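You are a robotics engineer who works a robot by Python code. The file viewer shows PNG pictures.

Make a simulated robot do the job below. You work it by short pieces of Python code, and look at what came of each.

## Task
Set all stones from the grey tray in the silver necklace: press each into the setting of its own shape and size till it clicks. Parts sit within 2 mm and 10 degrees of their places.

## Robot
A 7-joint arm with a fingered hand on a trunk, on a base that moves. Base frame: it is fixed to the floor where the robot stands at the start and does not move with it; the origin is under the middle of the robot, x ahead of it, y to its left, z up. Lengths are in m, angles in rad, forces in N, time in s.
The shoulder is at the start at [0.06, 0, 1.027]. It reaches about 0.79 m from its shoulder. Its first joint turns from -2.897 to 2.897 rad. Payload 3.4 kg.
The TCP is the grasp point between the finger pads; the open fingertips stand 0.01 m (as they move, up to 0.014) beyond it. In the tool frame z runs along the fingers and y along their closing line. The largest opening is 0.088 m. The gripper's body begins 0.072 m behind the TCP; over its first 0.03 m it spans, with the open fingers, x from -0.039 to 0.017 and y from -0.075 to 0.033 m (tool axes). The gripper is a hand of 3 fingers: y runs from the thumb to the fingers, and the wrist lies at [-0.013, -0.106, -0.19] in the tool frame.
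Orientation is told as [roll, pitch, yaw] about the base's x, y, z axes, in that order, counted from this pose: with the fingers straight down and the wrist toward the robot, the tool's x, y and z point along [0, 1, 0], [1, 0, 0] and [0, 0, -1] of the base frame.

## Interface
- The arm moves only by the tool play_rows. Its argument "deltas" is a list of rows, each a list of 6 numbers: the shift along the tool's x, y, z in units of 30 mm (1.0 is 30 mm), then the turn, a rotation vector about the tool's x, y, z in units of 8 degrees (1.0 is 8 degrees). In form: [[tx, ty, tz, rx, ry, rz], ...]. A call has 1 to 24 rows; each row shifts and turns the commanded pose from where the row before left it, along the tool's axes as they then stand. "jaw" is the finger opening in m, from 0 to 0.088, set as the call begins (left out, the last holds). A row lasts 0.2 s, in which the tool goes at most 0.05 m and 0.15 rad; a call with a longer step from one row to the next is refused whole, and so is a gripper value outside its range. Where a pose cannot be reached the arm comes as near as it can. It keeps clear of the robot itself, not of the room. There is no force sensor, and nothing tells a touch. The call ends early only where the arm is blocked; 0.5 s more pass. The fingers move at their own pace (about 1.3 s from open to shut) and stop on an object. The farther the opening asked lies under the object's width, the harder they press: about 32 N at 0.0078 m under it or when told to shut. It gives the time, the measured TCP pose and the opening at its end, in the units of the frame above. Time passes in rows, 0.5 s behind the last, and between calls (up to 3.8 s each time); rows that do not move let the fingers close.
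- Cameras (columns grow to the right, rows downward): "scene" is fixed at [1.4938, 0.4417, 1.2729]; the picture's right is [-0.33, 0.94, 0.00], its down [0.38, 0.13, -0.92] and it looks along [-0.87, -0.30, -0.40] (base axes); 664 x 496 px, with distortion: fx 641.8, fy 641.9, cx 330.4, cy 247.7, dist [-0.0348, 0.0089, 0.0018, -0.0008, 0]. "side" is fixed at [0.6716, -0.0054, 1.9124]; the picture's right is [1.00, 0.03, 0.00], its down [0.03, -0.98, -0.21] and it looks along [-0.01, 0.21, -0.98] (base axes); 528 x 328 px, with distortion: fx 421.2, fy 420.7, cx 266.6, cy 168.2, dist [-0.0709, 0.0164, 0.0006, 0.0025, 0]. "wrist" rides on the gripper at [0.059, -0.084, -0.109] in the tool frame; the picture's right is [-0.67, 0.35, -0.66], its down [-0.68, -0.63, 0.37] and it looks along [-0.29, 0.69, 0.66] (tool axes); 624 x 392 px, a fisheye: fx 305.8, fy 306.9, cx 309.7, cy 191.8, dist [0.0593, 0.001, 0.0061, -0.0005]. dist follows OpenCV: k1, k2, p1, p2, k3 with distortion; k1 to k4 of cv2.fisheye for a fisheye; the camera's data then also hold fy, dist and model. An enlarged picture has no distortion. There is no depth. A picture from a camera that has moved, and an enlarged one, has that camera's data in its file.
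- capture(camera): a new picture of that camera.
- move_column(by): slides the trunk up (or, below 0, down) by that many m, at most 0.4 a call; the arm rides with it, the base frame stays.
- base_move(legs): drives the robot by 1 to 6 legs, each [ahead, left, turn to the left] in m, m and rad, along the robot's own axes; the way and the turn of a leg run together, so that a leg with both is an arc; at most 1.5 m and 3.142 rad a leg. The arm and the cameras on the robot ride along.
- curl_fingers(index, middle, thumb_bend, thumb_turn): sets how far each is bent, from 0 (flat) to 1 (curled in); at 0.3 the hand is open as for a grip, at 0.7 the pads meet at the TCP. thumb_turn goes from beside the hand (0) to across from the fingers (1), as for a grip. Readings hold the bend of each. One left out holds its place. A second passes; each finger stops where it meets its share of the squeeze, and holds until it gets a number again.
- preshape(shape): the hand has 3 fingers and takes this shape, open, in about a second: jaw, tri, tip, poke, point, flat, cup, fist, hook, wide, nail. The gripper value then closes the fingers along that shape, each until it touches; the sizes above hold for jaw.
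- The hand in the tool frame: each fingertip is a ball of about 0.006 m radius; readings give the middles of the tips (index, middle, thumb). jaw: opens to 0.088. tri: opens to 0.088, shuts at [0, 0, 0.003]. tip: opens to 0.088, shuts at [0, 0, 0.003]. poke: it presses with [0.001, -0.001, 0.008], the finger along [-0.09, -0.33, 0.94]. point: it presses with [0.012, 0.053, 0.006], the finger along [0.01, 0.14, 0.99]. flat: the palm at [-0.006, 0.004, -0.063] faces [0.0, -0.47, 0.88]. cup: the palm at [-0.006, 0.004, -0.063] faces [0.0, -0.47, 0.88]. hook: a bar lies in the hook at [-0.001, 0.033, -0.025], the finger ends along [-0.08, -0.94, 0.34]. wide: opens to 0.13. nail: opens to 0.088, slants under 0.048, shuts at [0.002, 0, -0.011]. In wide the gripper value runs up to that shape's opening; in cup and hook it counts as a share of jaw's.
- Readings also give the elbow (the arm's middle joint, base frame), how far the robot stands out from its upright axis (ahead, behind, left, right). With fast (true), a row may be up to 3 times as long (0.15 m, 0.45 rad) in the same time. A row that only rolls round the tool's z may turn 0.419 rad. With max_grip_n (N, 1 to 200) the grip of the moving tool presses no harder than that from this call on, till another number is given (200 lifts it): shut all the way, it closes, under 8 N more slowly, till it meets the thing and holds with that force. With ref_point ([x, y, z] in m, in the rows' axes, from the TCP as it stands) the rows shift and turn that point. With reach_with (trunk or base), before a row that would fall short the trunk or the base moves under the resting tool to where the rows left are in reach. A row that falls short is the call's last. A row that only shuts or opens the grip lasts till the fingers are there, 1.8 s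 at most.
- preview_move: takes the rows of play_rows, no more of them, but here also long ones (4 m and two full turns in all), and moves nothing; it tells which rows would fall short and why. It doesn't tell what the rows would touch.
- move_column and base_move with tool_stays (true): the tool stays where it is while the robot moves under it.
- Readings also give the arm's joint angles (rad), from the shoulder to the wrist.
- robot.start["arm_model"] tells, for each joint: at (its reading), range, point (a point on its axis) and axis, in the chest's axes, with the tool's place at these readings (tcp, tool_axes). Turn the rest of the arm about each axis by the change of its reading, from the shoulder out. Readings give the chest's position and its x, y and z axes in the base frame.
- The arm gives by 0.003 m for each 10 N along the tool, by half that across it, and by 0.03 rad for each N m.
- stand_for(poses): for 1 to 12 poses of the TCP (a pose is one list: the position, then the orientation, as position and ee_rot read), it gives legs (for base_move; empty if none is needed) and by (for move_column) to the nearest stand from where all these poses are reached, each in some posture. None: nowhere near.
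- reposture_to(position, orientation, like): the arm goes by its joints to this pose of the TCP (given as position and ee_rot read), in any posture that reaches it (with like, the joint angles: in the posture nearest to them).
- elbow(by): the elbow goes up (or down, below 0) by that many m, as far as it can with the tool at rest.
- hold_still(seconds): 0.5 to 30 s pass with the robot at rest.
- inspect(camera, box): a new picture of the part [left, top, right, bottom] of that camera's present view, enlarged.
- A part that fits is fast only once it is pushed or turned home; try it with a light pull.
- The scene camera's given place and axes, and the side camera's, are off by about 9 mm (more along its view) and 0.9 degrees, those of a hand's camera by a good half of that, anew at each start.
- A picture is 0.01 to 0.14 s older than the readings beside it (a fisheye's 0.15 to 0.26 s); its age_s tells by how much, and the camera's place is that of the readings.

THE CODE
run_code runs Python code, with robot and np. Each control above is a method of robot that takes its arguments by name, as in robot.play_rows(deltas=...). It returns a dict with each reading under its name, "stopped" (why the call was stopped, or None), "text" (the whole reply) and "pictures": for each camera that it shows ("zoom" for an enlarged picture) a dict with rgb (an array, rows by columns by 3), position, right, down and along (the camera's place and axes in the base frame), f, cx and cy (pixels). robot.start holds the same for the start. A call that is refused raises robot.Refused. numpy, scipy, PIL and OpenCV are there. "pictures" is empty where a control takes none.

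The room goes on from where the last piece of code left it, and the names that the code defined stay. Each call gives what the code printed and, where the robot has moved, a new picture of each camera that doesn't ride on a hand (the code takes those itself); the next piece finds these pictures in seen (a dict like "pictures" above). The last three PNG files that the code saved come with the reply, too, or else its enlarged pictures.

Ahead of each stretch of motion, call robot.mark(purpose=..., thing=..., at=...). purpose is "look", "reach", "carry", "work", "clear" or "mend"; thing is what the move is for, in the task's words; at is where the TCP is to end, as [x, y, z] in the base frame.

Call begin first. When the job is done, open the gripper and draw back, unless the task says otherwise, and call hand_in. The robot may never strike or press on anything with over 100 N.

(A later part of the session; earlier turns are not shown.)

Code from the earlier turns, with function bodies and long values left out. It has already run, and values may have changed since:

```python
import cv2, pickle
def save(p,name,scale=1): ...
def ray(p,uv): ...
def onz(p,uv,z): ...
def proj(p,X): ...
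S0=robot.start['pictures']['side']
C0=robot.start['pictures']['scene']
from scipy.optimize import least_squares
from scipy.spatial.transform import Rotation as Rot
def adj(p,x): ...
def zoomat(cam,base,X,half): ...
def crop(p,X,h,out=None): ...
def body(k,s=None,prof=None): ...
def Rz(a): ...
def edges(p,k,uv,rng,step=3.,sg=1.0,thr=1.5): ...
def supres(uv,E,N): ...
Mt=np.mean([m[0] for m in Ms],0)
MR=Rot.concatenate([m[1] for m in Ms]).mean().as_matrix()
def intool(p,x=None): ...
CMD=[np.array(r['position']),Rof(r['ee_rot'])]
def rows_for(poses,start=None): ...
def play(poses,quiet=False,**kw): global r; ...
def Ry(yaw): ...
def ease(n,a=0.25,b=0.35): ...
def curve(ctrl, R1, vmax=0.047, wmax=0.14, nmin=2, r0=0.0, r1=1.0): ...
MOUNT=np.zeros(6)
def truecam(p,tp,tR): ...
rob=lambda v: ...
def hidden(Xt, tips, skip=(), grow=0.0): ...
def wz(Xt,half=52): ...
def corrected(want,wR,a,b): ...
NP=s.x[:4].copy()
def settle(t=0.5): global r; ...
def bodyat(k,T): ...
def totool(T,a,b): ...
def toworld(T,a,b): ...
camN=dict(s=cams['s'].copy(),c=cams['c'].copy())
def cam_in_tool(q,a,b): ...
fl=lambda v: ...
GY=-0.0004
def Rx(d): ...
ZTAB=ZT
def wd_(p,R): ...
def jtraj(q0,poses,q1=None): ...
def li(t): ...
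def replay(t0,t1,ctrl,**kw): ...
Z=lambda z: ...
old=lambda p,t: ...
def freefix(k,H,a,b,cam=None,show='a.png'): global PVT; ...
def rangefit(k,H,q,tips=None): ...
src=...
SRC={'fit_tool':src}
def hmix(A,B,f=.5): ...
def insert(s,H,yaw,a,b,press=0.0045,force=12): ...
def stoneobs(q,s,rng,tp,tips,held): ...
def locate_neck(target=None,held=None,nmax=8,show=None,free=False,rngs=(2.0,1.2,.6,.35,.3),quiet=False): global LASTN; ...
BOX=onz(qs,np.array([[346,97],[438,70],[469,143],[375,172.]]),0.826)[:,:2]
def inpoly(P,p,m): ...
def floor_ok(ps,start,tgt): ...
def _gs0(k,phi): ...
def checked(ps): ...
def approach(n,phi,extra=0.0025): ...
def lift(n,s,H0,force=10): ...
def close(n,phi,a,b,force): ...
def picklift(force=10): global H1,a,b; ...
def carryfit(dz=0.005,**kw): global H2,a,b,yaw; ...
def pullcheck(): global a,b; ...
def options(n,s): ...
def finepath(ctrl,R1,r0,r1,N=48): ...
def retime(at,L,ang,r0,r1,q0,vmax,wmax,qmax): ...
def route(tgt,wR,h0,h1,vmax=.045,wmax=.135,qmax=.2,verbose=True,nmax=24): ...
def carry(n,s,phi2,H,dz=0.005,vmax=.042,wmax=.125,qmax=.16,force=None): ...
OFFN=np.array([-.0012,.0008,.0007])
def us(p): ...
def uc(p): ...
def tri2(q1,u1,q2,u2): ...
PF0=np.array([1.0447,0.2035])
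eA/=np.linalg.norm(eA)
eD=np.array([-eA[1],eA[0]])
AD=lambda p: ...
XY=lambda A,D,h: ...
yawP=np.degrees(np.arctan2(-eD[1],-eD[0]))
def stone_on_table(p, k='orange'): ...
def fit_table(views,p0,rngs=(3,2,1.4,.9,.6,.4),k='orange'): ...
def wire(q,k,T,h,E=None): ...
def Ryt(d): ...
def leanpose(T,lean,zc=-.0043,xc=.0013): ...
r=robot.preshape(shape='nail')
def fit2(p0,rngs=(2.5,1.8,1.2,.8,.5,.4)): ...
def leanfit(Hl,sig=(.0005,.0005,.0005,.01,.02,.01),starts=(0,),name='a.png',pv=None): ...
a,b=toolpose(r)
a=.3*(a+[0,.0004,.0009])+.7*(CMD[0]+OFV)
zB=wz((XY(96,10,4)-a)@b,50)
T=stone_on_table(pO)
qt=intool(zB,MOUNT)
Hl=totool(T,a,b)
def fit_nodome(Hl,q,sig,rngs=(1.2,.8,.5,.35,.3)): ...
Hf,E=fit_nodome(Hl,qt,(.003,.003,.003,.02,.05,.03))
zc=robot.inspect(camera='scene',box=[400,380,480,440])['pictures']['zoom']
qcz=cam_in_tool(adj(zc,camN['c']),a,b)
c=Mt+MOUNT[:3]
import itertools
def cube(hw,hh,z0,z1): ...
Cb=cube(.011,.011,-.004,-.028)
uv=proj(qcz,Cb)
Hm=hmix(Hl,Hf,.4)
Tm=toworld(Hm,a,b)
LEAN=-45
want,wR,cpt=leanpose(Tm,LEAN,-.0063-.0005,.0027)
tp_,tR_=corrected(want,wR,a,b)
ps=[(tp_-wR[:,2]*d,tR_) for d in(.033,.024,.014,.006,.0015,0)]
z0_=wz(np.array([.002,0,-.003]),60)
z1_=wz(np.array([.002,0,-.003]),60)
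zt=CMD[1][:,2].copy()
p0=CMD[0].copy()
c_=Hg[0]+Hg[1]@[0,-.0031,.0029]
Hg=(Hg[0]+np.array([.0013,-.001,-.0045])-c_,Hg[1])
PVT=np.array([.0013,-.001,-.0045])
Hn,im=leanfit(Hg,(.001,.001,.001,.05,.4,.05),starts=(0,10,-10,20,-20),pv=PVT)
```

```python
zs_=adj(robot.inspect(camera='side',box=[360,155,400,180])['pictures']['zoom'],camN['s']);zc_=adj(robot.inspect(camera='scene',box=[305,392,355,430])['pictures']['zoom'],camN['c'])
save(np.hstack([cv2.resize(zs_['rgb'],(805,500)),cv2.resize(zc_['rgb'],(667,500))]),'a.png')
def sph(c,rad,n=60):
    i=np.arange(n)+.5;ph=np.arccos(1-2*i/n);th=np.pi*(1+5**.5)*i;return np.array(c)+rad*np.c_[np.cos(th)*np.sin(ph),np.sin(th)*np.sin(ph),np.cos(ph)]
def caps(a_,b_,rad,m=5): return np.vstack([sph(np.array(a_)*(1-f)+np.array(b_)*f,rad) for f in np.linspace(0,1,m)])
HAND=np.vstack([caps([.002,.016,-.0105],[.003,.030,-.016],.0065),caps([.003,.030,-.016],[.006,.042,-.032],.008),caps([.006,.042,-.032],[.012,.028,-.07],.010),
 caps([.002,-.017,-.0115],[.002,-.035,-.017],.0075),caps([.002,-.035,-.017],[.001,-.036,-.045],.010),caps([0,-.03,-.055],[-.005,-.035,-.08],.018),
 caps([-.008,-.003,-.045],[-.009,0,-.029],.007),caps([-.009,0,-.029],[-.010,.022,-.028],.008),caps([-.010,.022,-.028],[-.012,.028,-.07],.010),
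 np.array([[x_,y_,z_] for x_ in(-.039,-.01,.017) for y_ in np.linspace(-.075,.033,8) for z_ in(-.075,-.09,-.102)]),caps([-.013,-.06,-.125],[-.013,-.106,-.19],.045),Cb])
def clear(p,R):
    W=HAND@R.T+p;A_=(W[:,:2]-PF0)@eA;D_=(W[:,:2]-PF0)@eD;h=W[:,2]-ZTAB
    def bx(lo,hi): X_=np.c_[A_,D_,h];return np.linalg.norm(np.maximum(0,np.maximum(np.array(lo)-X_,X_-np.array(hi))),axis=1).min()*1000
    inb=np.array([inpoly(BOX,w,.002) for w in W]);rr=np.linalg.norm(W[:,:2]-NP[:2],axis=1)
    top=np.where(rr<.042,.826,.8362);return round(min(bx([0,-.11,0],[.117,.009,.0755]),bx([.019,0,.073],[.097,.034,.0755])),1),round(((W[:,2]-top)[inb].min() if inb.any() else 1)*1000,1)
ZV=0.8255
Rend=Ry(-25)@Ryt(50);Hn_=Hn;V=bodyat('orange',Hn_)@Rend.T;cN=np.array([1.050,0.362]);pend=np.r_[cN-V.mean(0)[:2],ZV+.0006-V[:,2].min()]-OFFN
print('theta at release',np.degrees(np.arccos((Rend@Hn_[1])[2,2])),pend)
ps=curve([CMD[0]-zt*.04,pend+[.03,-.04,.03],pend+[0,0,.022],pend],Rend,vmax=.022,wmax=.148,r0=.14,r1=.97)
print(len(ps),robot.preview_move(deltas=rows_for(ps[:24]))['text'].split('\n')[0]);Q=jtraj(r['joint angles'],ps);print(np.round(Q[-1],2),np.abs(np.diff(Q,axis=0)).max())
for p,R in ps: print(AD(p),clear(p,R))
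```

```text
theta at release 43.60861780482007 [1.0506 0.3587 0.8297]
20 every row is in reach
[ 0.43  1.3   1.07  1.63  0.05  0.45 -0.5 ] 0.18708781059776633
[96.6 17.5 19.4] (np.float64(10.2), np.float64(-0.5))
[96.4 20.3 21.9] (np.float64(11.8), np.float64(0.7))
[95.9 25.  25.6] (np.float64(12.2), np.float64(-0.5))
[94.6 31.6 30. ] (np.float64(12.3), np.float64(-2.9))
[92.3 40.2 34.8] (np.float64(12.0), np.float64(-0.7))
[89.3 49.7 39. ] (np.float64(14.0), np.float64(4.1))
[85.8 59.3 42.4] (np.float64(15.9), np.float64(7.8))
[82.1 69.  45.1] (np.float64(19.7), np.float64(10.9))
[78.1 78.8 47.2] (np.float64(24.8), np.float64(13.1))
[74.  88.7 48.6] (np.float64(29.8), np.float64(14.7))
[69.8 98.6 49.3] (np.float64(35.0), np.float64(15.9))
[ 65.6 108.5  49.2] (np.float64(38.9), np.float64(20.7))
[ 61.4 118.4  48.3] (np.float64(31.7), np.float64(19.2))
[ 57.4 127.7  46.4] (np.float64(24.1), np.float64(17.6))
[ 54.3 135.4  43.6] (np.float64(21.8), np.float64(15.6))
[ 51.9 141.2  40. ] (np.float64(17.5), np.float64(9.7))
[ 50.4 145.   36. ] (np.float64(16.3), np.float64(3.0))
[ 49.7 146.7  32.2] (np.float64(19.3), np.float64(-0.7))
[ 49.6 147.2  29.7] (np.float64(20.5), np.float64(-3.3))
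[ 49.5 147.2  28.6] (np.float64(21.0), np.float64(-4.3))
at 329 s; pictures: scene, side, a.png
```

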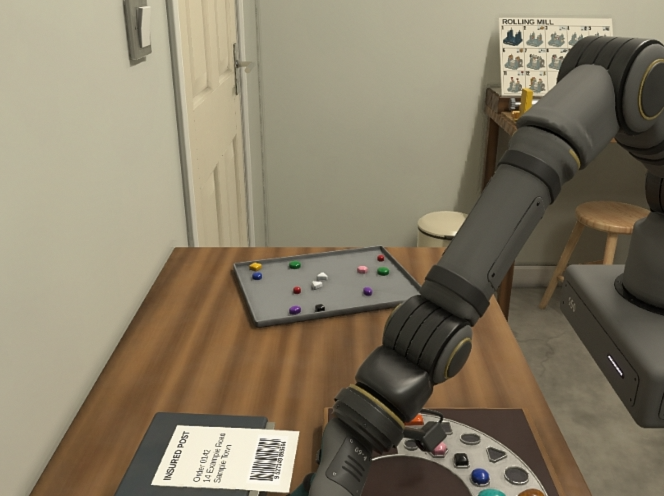

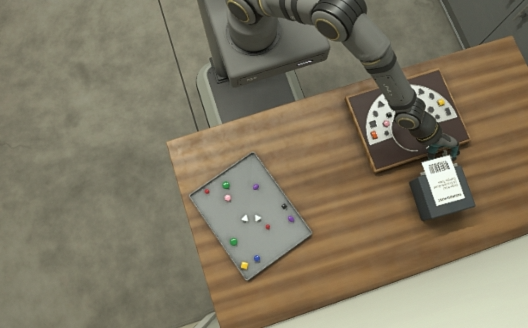

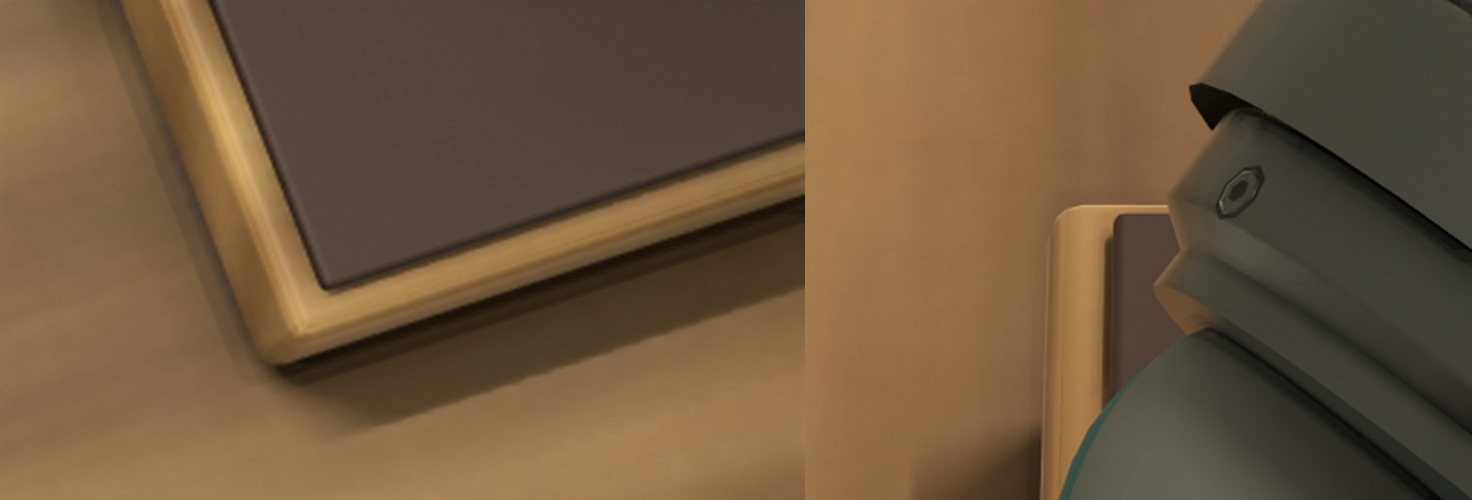

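```python
Pv,e=tri2(zs_,np.array([[331,284.]])*[zs_['rgb'].shape[1]/805,zs_['rgb'].shape[0]/500],zc_,np.array([[1119-805,216.]])*[zc_['rgb'].shape[1]/667,zc_['rgb'].shape[0]/500]);print(Pv,e)
def clear(p,R):
    W=HAND@R.T+p;A_=(W[:,:2]-PF0)@eA;D_=(W[:,:2]-PF0)@eD;h=W[:,2]-ZTAB
    def bx(lo,hi): X_=np.c_[A_,D_,h];return np.linalg.norm(np.maximum(0,np.maximum(np.array(lo)-X_,X_-np.array(hi))),axis=1).min()*1000
    e=np.roll(BOX,-1,0)-BOX;nn=np.c_[e[:,1],-e[:,0]]/np.linalg.norm(e,axis=1)[:,None];nn*=np.sign(((BOX.mean(0)-BOX)*nn).sum(1))[:,None];inb=((W[:,None,:2]-BOX)*nn).sum(2).min(1)>-.002
    Lc=(W-NP[:3])@Rz(NP[3]);rr=np.hypot(Lc[:,0],Lc[:,1])
    top=np.where(inb,.826,.813);top=np.where((rr>.041)&(rr<.052),.8295,top);top=np.where((rr>.044)&(rr<.126)&(Lc[:,1]>-.022),.8362,top)
    return round(float(min(bx([0,-.11,0],[.117,.009,.0755]),bx([.019,0,.073],[.097,.034,.0755]))),1),round(float((W[:,2]-top).min()*1000),1)
ZV=float(Pv[2])
Rend=Ry(-25)@Ryt(48);V=bodyat('orange',Hn_)@Rend.T;pend=np.r_[cN-V.mean(0)[:2],ZV+.0006-V[:,2].min()]-OFFN;hv=pend+[0,0,.004]
ps=curve([CMD[0]-zt*.045,hv+[.03,-.04,.026],hv+[0,0,.018],hv],Rend,vmax=.022,wmax=.148,r0=.14,r1=.97)
cl=[clear(p,R) for p,R in ps+[(pend,Rend)]];print(len(ps),cl)
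assert min(c[0] for c in cl)>5 and min(c[1] for c in cl[2:])>1.5 and .823<ZV<.828
checked(ps);robot.mark(purpose='mend',thing='orange bar, to be turned face up',at=fl(pend))
play(ps);settle();print(r['finger_gap'],r['joint angles'])
a,b=locate_neck(free=True)
Hn,im=leanfit(Hn_,(.001,.001,.001,.05,.4,.05),starts=(0,10,-10,20,-20),pv=PVT)
Tw=toworld(Hn,a,b);print('theta',np.degrees(np.arccos(Tw[1][2,2])),'lowest over velvet',(bodyat('orange',Tw)[:,2].min()-ZV)*1000)
```

```text
[0.9514 0.2304 0.8257] 0.00035557827557183277
20 [(10.2, 6.7), (11.8, 9.2), (12.0, 9.8), (12.0, 7.5), (11.4, 10.9), (14.0, 15.0), (15.6, 18.9), (19.2, 22.1), (24.1, 23.6), (29.2, 22.8), (34.4, 23.7), (38.6, 27.6), (34.5, 27.0), (26.6, 25.3), (22.8, 23.0), (19.7, 19.8), (17.7, 14.5), (18.5, 11.4), (19.2, 8.9), (19.3, 7.8), (19.9, 3.8)]
t 333.9 pos [1.051  0.3602 0.8341] err mm [0.4 1.6 0.1] rot mrad [ 5.  3. -1.] gap 0.0 tips [0.0031, 0.0023, -0.0105] [0.0019, -0.0059, -0.012]  {"joints allow a turn about the tool's z of": [2.269, -1.396]}
0.0 [0.417, 1.243, 1.052, 1.648, 0.094, 0.44, -0.517]
neck fix: vision-reading mm [-1.37 -1.35  0.19] mrad [-0.6 -1.6  2.2] vision-cmd [-0.95  0.24  0.43] [4.4 1.5 3.6] sd [0.07 0.06 0.1 ] {'blueR': (134, 0.04), 'blackR': (109, 0.07), 'hexR': (149, 0.05), 'redR': (92, 0.04), 'greenR': (164, 0.03), 'triR': (136, 0.03), 'teal': (33, 0.04)}
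shift [0. 0. 0.] [ 0. -0.  0.] [(0, None)] 0 contact in tool [ 2.57 -0.74 -3.82]
theta 45.425215060666574 lowest over velvet 4.31210161487805
at 334 s; pictures: scene, side, a.png
```

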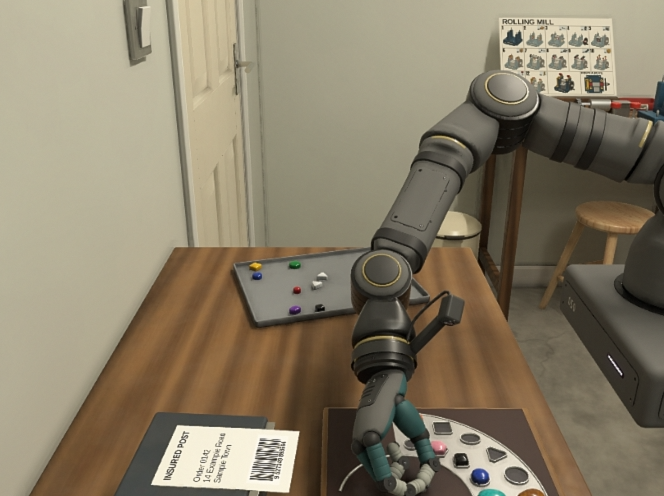

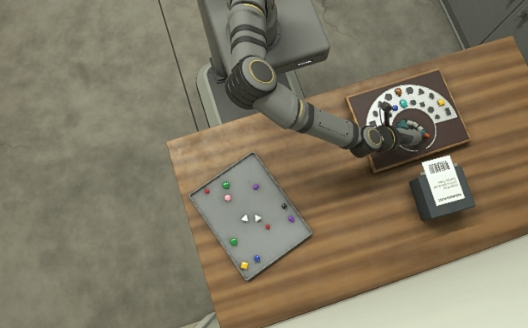

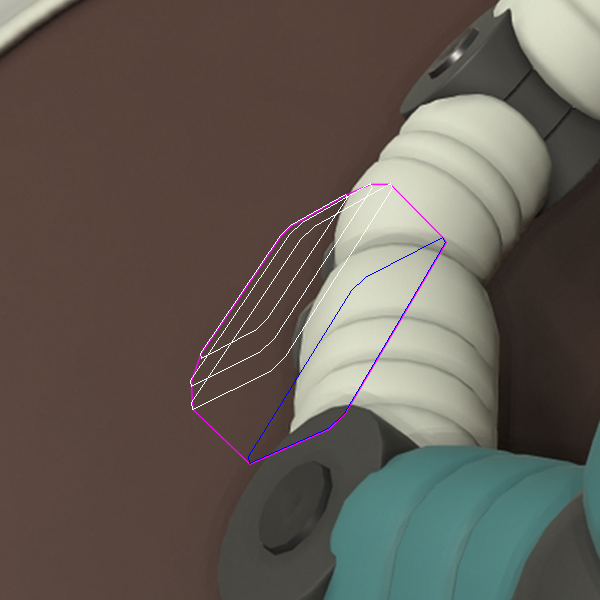

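```python
qs=adj(S0,camN['s']);Xo=onz(qs,np.array([[426.5,134.]]),.83)[0];print(Xo,AD(Xo))
p2=adj(zoomat('side',qs,Xo,(44,27)),camN['s']);zw_=wz((Xo-a)@b,50);qw=truecam(zw_,a,b)
save(np.hstack([crop(p2,Xo,90,600),crop(qw,Xo,260,600)]),'a.png');print(proj(adj(C0,camN['c']),Xo))
```

```text
[1.0875 0.3307 0.83  ] [ 77.  110.   28.9]
[[381.8901 522.0286]]
at 334 s; pictures: a.png
```

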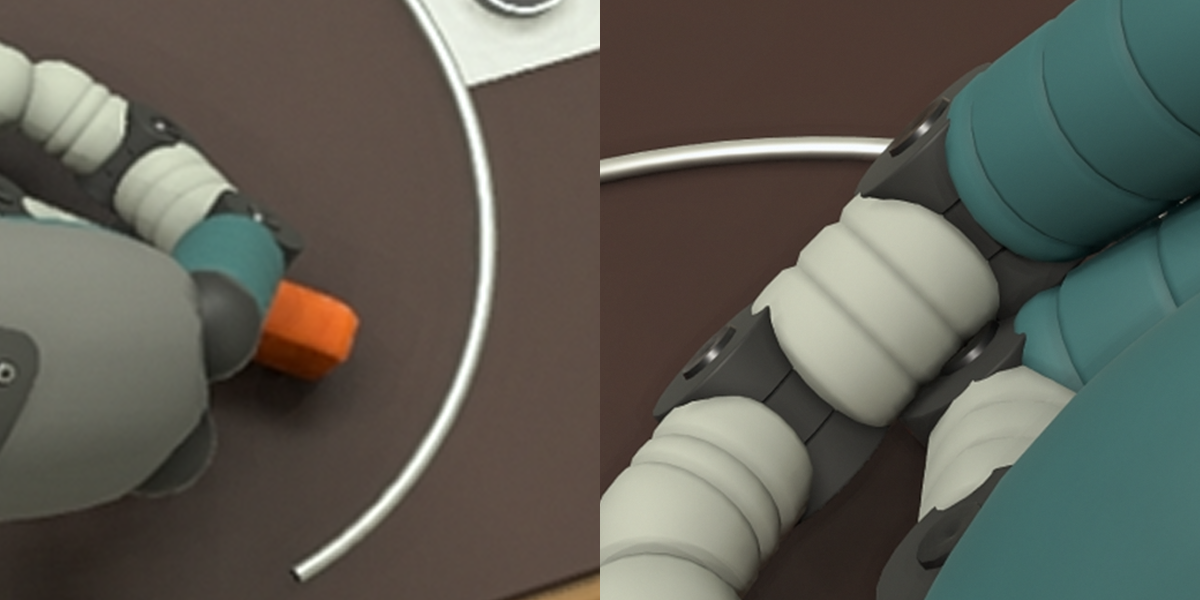

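```python
tgt=np.array([1.074,0.338,0.862])
ps=curve([CMD[0]+[0,0,.025],tgt],Ry(-22),vmax=.02,wmax=.148,r0=.1);checked(ps);print([clear(p,R) for p,R in ps])
robot.mark(purpose='mend',thing='orange bar, to be turned face up',at=fl(tgt))
play(ps,jaw=0.024,max_grip_n=12);settle()
a,b=locate_neck(free=True)
Xo=np.array([1.083,0.334,0.83]);zB=wz((Xo-a)@b,45);qB=truecam(zB,a,b);p2=adj(zoomat('side',qs,Xo,(44,27)),camN['s'])
save(np.hstack([crop(p2,Xo,90,600),crop(qB,Xo,200,600)]),'a.png')
```

```text
[(19.2, 9.8), (20.6, 16.5), (31.2, 24.6), (39.7, 31.0), (49.4, 35.4), (58.6, 35.8), (58.5, 36.2), (57.1, 36.5), (56.6, 36.6)]
t 337.0 pos [1.074  0.3395 0.8611] err mm [ 0.   1.5 -0.9] rot mrad [ 3.  1. -3.] gap 0.0247 tips [0.0021, 0.0174, -0.0109] [0.0018, -0.0183, -0.0103]  {"joints allow a turn about the tool's z of": [2.094, -1.571]}
neck fix: vision-reading mm [-0.88  0.13  1.44] mrad [-1.   0.1  1.9] vision-cmd [-1.28  1.23 -0.36] [ 1.6  1.2 -1.1] sd [0.05 0.04 0.13] {'redR': (102, 0.04), 'hexR': (132, 0.04), 'blackR': (126, 0.07), 'blueR': (136, 0.05), 'rectR': (167, 0.02), 'ovalR': (132, 0.03), 'sqR': (30, 0.08)}
at 338 s; pictures: scene, side, a.png
```

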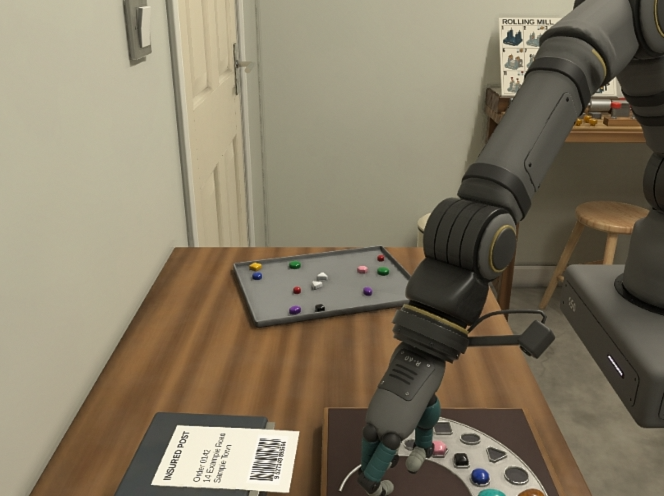

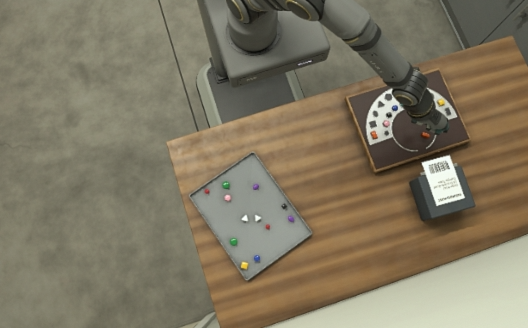

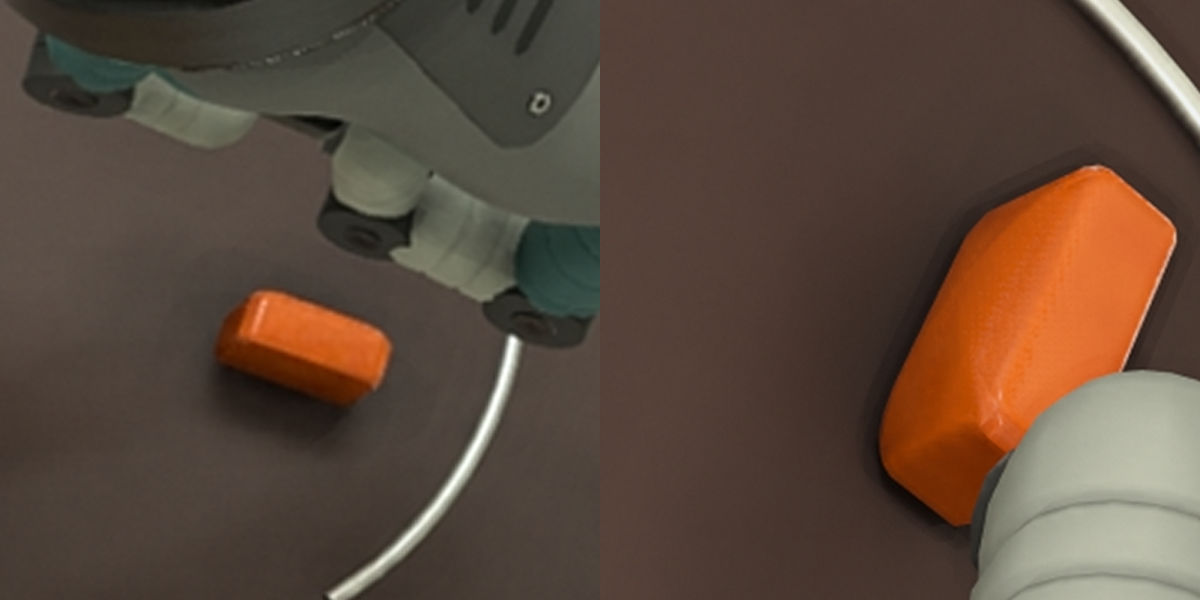

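```python
_zt=ZTAB
def stone_on_table(p,k='orange',zs=None):
    R=Rz(np.radians(yawP+90+p[2]))@Rot.from_rotvec([0,np.radians(p[4]),0]).as_matrix()@Rx(-p[3]);V=body(k)@R.T;c=R@[0,0,.0036]
    return XY(p[0],p[1],(ZS_-ZTAB)*1000)-np.r_[c[:2],V[:,2].min()],R
ZS_=ZV
Xo=onz(p2,(np.array([[305,347.]])-300)*180/600+proj(p2,Xo),ZV+.007)[0];A0,D0=AD(Xo)[:2];res=[]
for th in(70,90,110,130):
    p,sc,E=fit_table([qB,p2],[A0,D0,-37,th,0]);res.append((sc,p,E));print(th,np.round(p,1),round(sc))
sc,pO,E=max(res,key=lambda t:t[0]);T=stone_on_table(pO)
save(np.hstack([wire(qB,'orange',T,160,E[:1]),wire(p2,'orange',T,45,E[1:])]),'a.png')
```

```text
70 [ 70.9 107.7 -36.6  91.5   4.2] 105
90 [ 71.1 107.4 -37.   92.3   3.5] 125
110 [ 71.1 107.6 -36.3  92.4  -3.9] 121
130 [ 70.8 107.3 -45.5 130.6  -0.6] 45
at 338 s; pictures: a.png
```

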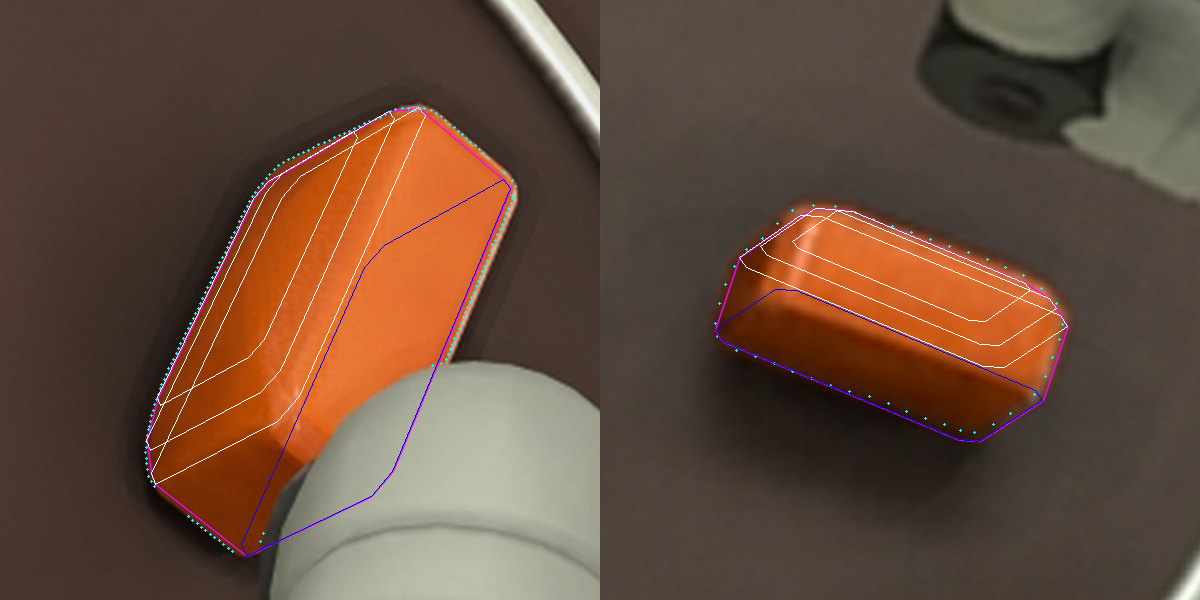

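```python
def fit_side(views,p0):
    global ZS_
    x=np.r_[p0[:3],0.];k='orange'
    def Tx(x):
        T=stone_on_table([x[0],x[1],x[2],90,0]);return T[0]+[0,0,x[3]/1000],T[1]
    for rng in(1.2,.8,.5,.4):
        E=[]
        for q in views:
            Vv=bodyat(k,Tx(x));ppm=q['f']/((Vv.mean(0)-q['position'])@q['along'])/1000
            e,nn=edges(q,k,proj(q,Vv),max(2,rng*ppm),step=3,sg=1.3,thr=1.);E.append((e,nn,ppm))
        x=least_squares(lambda x:np.concatenate([rob(supres(proj(q,bodyat(k,Tx(x))),e,nn)/ppm/(rng/3))*.35 for q,(e,nn,ppm) in zip(views,E)]+[[x[3]/.5]]),x).x
    print(np.round(x,2));return Tx(x),E
T,E=fit_side([qB,p2],pO)
want,wR,cpt=leanpose(T,0,-.0056,.0011);print(want,AD(want))
tp_,tR_=corrected(want,wR,a,b);tp_=tp_-[0,0,.0007]
ps=curve([tp_+[0,0,.018],tp_+[0,0,.007]],tR_,vmax=.012,nmin=3);checked(ps)
play(ps);settle()
a,b=locate_neck(free=True)
Hl=totool(T,a,b);Hn,im=leanfit(Hl,(.0006,.0006,.0003,.005,.005,.03))
```

```text
[ 71.08 107.64 -36.89   0.95]
[1.0822 0.325  0.83  ] [ 70.3 106.   28.9]
t 338.8 pos [1.0844 0.3247 0.8352] err mm [ 0.9  0.9 -1.4] rot mrad [ 3.  6. -1.] gap 0.0247 tips [0.0021, 0.0174, -0.0109] [0.0018, -0.0183, -0.0103]  {"joints allow a turn about the tool's z of": [1.92, -1.396]}
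neck fix: vision-reading mm [-1.6   0.44  0.77] mrad [-2.5  0.7  1.2] vision-cmd [-1.11  1.46 -1.05] [0.8 6.6 0.6] sd [0.05 0.02 0.12] {'redR': (103, 0.07), 'hexR': (132, 0.05), 'blackR': (126, 0.08), 'blueR': (136, 0.05), 'rectR': (167, 0.02), 'ovalR': (131, 0.05), 'sqR': (38, 0.07)}
shift [-0.08 -0.15 -0.17] [-0.  -0.  -2.2] [(166, 0.02)] 128 contact in tool [ 0.74 -0.57 -0.16]
at 339 s; pictures: scene, side, a.png
```

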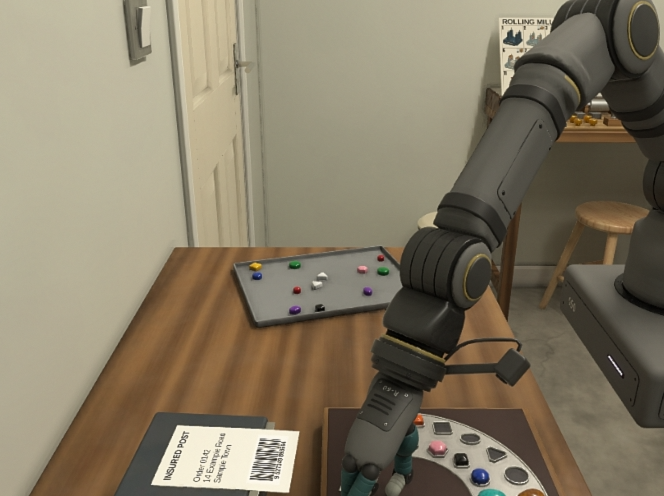

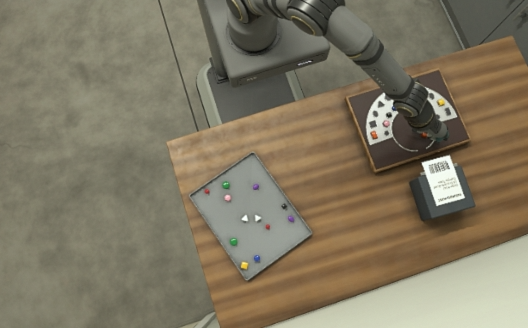

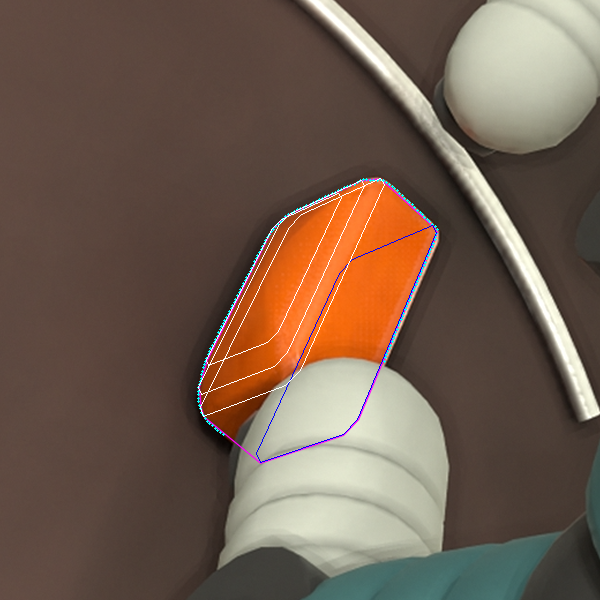

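```python
cp=Hn[0]+Hn[1]@[0,-.0031,.0029];d=cp-np.array([.0011,GY,-.0056]);dw=b@d;R1=CMD[1]@Rz(np.radians(-1.5))
play([(CMD[0]+dw*f,R1) for f in(.5,.9,1)]);settle()
Hn,im0=leanfit((Rz(np.radians(1.5))@(Hn[0]-d),Rz(np.radians(1.5))@Hn[1]),(.0006,.0006,.0004,.005,.005,.02))
play([(CMD[0],CMD[1])],jaw=0.0,max_grip_n=5);settle();print(r['finger_gap'],r['fingertips'])
Hn,im1=leanfit(Hn,(.001,.001,.0006,.02,.1,.03));save(np.hstack([im0,im1]),'a.png')
a,b=locate_neck();Tw=toworld(Hn,a,b);print('theta',np.degrees(np.arccos(Tw[1][2,2])),'lowest',bodyat('orange',Tw)[:,2].min())
```

```text
t 340.1 pos [1.0823 0.3253 0.8303] err mm [-0.9  1.8 -0.9] rot mrad [ 2.  5. -3.] gap 0.0247 tips [0.0021, 0.0174, -0.0109] [0.0018, -0.0183, -0.0103]  {"joints allow a turn about the tool's z of": [1.92, -1.396]}
shift [-0.29 -0.14 -0.02] [-0.   0.   0.9] [(173, 0.03)] 139 contact in tool [ 0.82 -0.54 -5.62]
t 342.0 pos [1.0822 0.3252 0.8307] err mm [-1.   1.7 -0.5] rot mrad [ 2.  5. -3.] gap 0.015 tips [0.0029, 0.012, -0.0096] [0.0021, -0.0159, -0.0109]  {"joints allow a turn about the tool's z of": [1.92, -1.396]}
0.0149 [[0.0029, 0.012, -0.0096], [-0.0085, -0.003, -0.047], [0.0021, -0.0159, -0.0109]]
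shift [ 0.44 -1.19  0.49] [ 0.2 -3.4 -1.1] [(134, 0.05)] 86 contact in tool [ 1.45 -1.69 -5.22]
neck fix: vision-reading mm [-0.03  0.29  0.31] mrad [-0.4 -0.6  3.2] vision-cmd [-1.02  2.09 -0.18] [1.5 4.8 0.5] sd [0.05 0.02 0.12] {'redR': (101, 0.05), 'hexR': (137, 0.04), 'blackR': (126, 0.08), 'blueR': (136, 0.05), 'rectR': (167, 0.02), 'ovalR': (131, 0.03), 'sqR': (38, 0.07)}
theta 93.24376471884969 lowest 0.8271383500733623
at 343 s; pictures: scene, side, a.png
```

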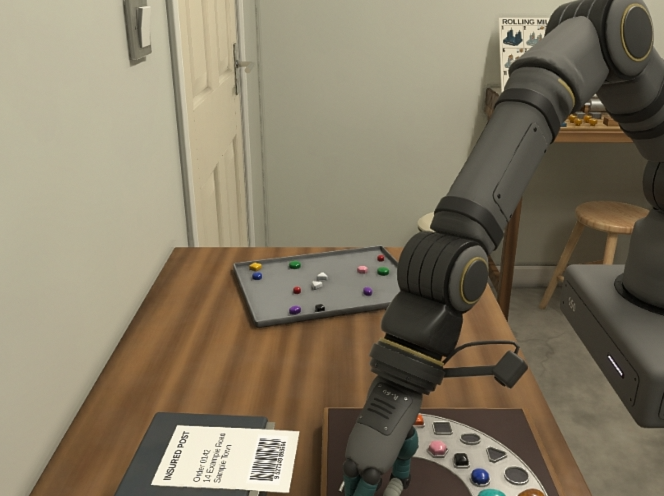

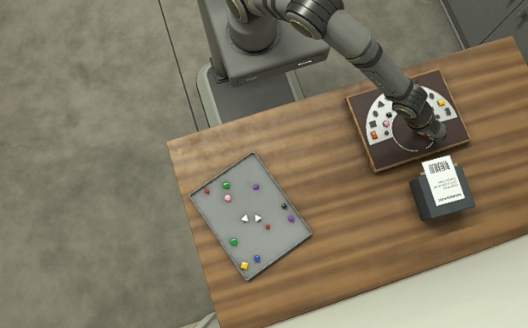

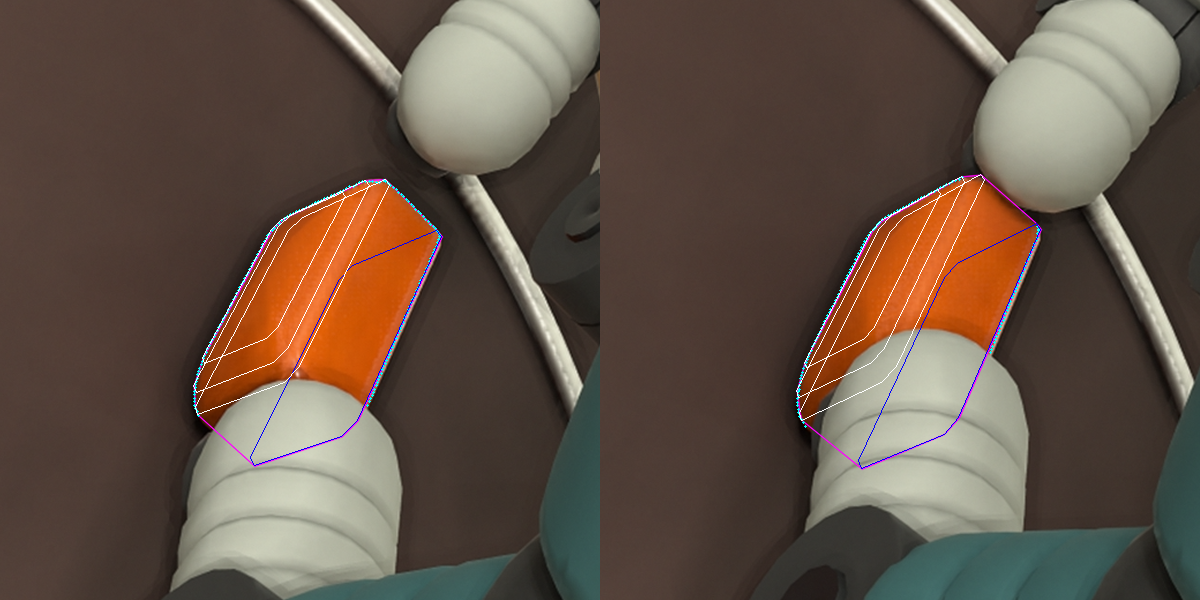

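```python
ZF=bodyat('orange',Tw)[:,2].min();Vh=bodyat('orange',Hn);c0=bodyat('orange',Tw).mean(0);xdir=b[:,0]*[1,1,0];xdir/=np.linalg.norm(xdir)
N=10;ps=[]
for s in ease(N,.2,.25):
    Rv=b@Ryt(50*s);V=Vh@Rv.T;p=np.r_[(c0+xdir*.040*s)[:2]-V.mean(0)[:2],ZF+.0009-V[:,2].min()]
    ps.append((CMD[0]+p-a,CMD[1]@Ryt(50*s)))
cl=[clear(p,R) for p,R in ps];print(cl);assert min(c[0] for c in cl)>5 and min(c[1] for c in cl)>1.5
checked(ps);robot.mark(purpose='mend',thing='orange bar, to be turned face up',at=fl(ps[-1][0]))
play(ps);settle();print(r['finger_gap'])
Hn2,im=leanfit(Hn,(.001,.001,.001,.05,.4,.05),starts=(0,10,-10,20,-20),pv=PVT)
a,b=locate_neck();Tw=toworld(Hn2,a,b);print('theta',np.degrees(np.arccos(Tw[1][2,2])),'lowest',bodyat('orange',Tw)[:,2].min())
```

```text
[(34.6, 10.1), (30.4, 10.3), (25.0, 10.3), (19.5, 10.3), (15.2, 10.1), (13.5, 9.6), (7.7, 9.0), (1.6, 8.3), (3.9, 6.9), (6.5, 6.2)]
Traceback (most recent call last):
  File "code176", line 6, in <module>
    cl=[clear(p,R) for p,R in ps];print(cl);assert min(c[0] for c in cl)>5 and min(c[1] for c in cl)>1.5
                                                   ^^^^^^^^^^^^^^^^^^^^^^^^^^^^^^^^^^^^^^^^^^^^^^^^^^^^^
AssertionError
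at 343 s; pictures: none, as the robot has not moved
```

```python
cT=np.array([1.056,0.366,0]);ps=[]
for s in ease(N,.2,.25):
    Rv=b@Ryt(50*s);V=Vh@Rv.T;p=np.r_[(c0*(1-s)+cT*s)[:2]-V.mean(0)[:2],ZF+.0009-V[:,2].min()]
    ps.append((CMD[0]+p-a,CMD[1]@Ryt(50*s)))
cl=[clear(p,R) for p,R in ps];print(cl);assert min(c[0] for c in cl)>8 and min(c[1] for c in cl)>1.5
checked(ps);robot.mark(purpose='mend',thing='orange bar, to be turned face up',at=fl(ps[-1][0]))
play(ps);settle();print(r['finger_gap'])
Hn2,im=leanfit(Hn,(.001,.001,.001,.05,.4,.05),starts=(0,10,-10,20,-20),pv=PVT)
a,b=locate_neck();Tw=toworld(Hn2,a,b);print('theta',np.degrees(np.arccos(Tw[1][2,2])),'lowest',bodyat('orange',Tw)[:,2].min())
```

```text
[(34.8, 10.1), (31.2, 10.3), (26.6, 7.4), (22.5, 6.9), (19.8, 6.8), (17.8, 7.3), (14.4, 8.5), (9.9, 5.7), (11.7, 4.0), (13.2, 4.7)]
t 345.0 pos [1.0578 0.3638 0.8319] err mm [-0.6  1.1 -0.1] rot mrad [ 2.  2. -3.] gap 0.0142 tips [0.0029, 0.012, -0.0096] [0.0032, -0.0156, -0.0118]  {"joints allow a turn about the tool's z of": [2.094, -1.047]}
0.0142
shift [ 0.26 -0.12  0.26] [ 0.  -7.4  0. ] [(34, 0.07)] 18 contact in tool [ 1.8  -1.81 -4.94]
neck fix: vision-reading mm [-0.81  0.2   0.92] mrad [ 0.6 -1.7  2.9] vision-cmd [-1.71  0.79  0.37] [0.6 3.3 0.2] sd [0.07 0.05 0.09] {'blueR': (134, 0.04), 'blackR': (122, 0.06), 'hexR': (149, 0.05), 'redR': (95, 0.05), 'triR': (137, 0.04), 'greenR': (164, 0.03), 'teal': (36, 0.02), 'blueL': (9, 0.01)}
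theta 50.632975537705356 lowest 0.8281614615899824
at 346 s; pictures: scene, side, a.png
```

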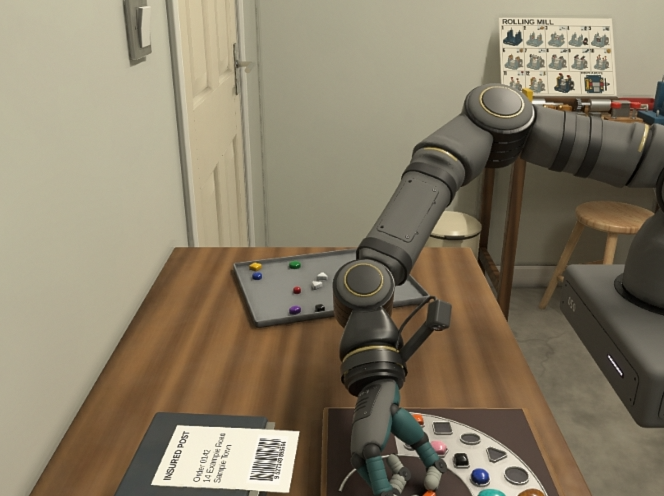

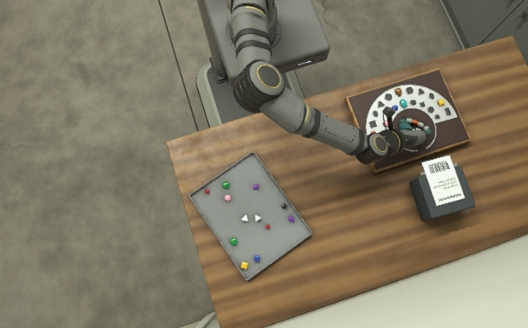

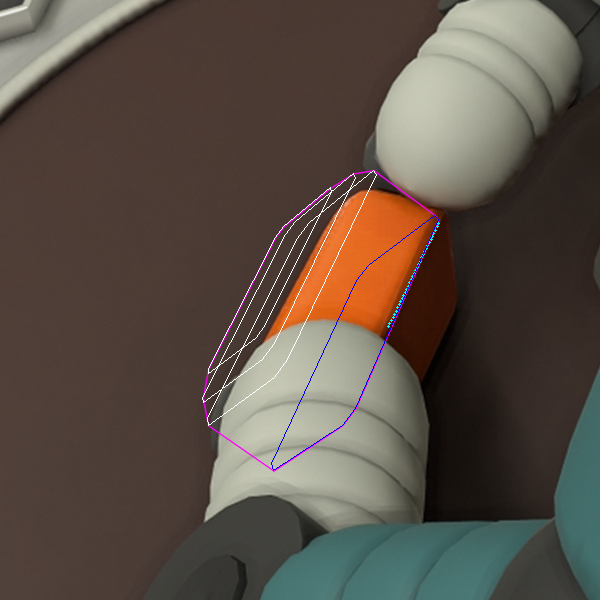

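```python
Hn2,im=leanfit(Hn,(.002,.001,.002,.05,1.5,.05),starts=(35,45,55,65),pv=PVT)
Tw=toworld(Hn2,a,b);print('theta',np.degrees(np.arccos(Tw[1][2,2])),'lowest',bodyat('orange',Tw)[:,2].min(),'nails in stone frame',np.round(Hn2[1].T@(np.array([.0018,0,-.0045])-Hn2[0])*1000,2))
X=bodyat('orange',Tw).mean(0);p2=adj(zoomat('side',qs,X,(44,27)),camN['s']);p1=adj(zoomat('scene',adj(C0,camN['c']),X,(55,41)),camN['c'])
save(np.hstack([im,wire(p2,'orange',Tw,60),wire(p1,'orange',Tw,150)]),'a.png')
```

```text
shift [-1.22 -0.22 -0.42] [ -0.8 -48.9   2. ] [(95, 0.01)] 80 contact in tool [ 0.74 -1.91 -5.25]
theta 92.12629581267112 lowest 0.8272646770555351 nails in stone frame [ 1.87 -3.45  4.2 ]
at 346 s; pictures: a.png
```

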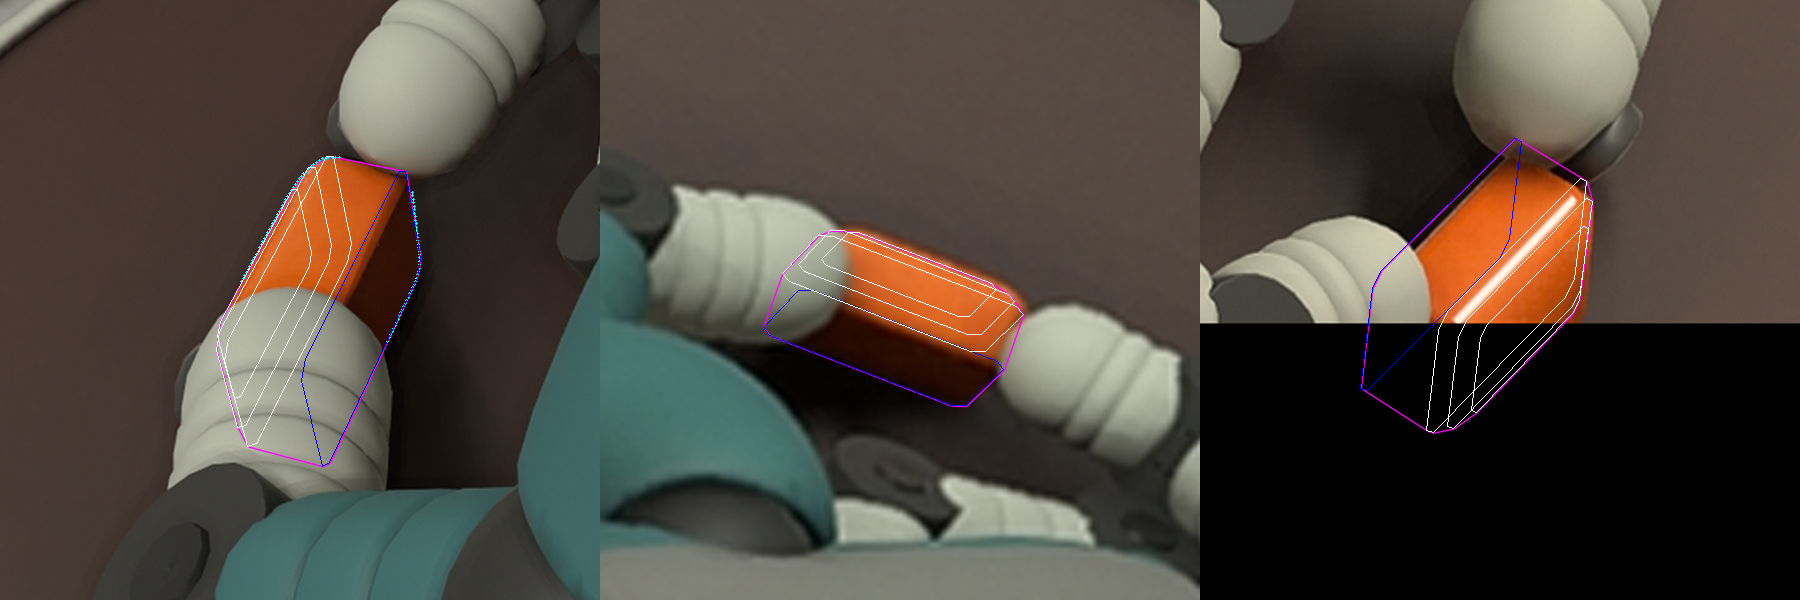

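```python
import inspect as _i
g=globals()
fn=[k for k,v in g.items() if _i.isfunction(v)]
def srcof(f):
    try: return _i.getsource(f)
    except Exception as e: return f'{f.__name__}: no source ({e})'
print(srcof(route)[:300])
print(type(SRC), (list(SRC.keys()) if isinstance(SRC,dict) else str(SRC)[:500]))
print(type(src), str(src)[:300])
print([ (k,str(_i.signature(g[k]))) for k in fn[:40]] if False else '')
g=globals()
print(fn[:30])
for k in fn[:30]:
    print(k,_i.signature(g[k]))
```

```text
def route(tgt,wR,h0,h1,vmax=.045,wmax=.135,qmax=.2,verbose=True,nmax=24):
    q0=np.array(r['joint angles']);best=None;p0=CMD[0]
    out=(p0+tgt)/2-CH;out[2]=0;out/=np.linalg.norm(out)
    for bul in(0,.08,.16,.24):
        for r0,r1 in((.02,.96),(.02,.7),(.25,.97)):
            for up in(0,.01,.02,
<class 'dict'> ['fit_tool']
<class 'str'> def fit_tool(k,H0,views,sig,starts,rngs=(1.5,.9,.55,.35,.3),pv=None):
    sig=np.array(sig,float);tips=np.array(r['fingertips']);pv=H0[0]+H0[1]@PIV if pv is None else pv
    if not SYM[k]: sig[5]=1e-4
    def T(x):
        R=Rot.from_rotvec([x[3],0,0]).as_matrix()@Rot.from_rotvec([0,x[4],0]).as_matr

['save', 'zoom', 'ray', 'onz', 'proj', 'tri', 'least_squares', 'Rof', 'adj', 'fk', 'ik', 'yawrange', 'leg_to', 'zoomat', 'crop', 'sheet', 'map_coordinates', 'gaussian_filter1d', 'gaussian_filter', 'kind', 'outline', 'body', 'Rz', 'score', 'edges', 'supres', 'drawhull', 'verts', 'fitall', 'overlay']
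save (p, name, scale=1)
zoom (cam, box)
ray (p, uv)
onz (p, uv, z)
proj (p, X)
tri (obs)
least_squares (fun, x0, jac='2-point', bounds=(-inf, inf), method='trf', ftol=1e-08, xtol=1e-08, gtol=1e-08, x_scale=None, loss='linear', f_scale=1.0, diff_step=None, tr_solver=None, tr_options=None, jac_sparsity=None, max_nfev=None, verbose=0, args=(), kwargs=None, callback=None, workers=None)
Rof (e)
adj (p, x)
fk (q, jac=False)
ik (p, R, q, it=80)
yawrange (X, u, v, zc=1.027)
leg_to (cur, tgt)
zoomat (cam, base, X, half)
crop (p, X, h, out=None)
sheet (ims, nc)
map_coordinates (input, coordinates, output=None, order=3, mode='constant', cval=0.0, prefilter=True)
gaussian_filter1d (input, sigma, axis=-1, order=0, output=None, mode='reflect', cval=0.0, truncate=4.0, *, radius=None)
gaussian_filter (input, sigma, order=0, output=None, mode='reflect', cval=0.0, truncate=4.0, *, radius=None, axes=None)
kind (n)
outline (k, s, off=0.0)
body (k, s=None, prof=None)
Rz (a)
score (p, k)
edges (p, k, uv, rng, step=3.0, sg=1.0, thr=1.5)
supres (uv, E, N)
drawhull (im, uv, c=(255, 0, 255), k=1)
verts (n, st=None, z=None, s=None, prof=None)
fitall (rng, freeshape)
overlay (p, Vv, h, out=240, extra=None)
at 346 s; pictures: none, as the robot has not moved
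```

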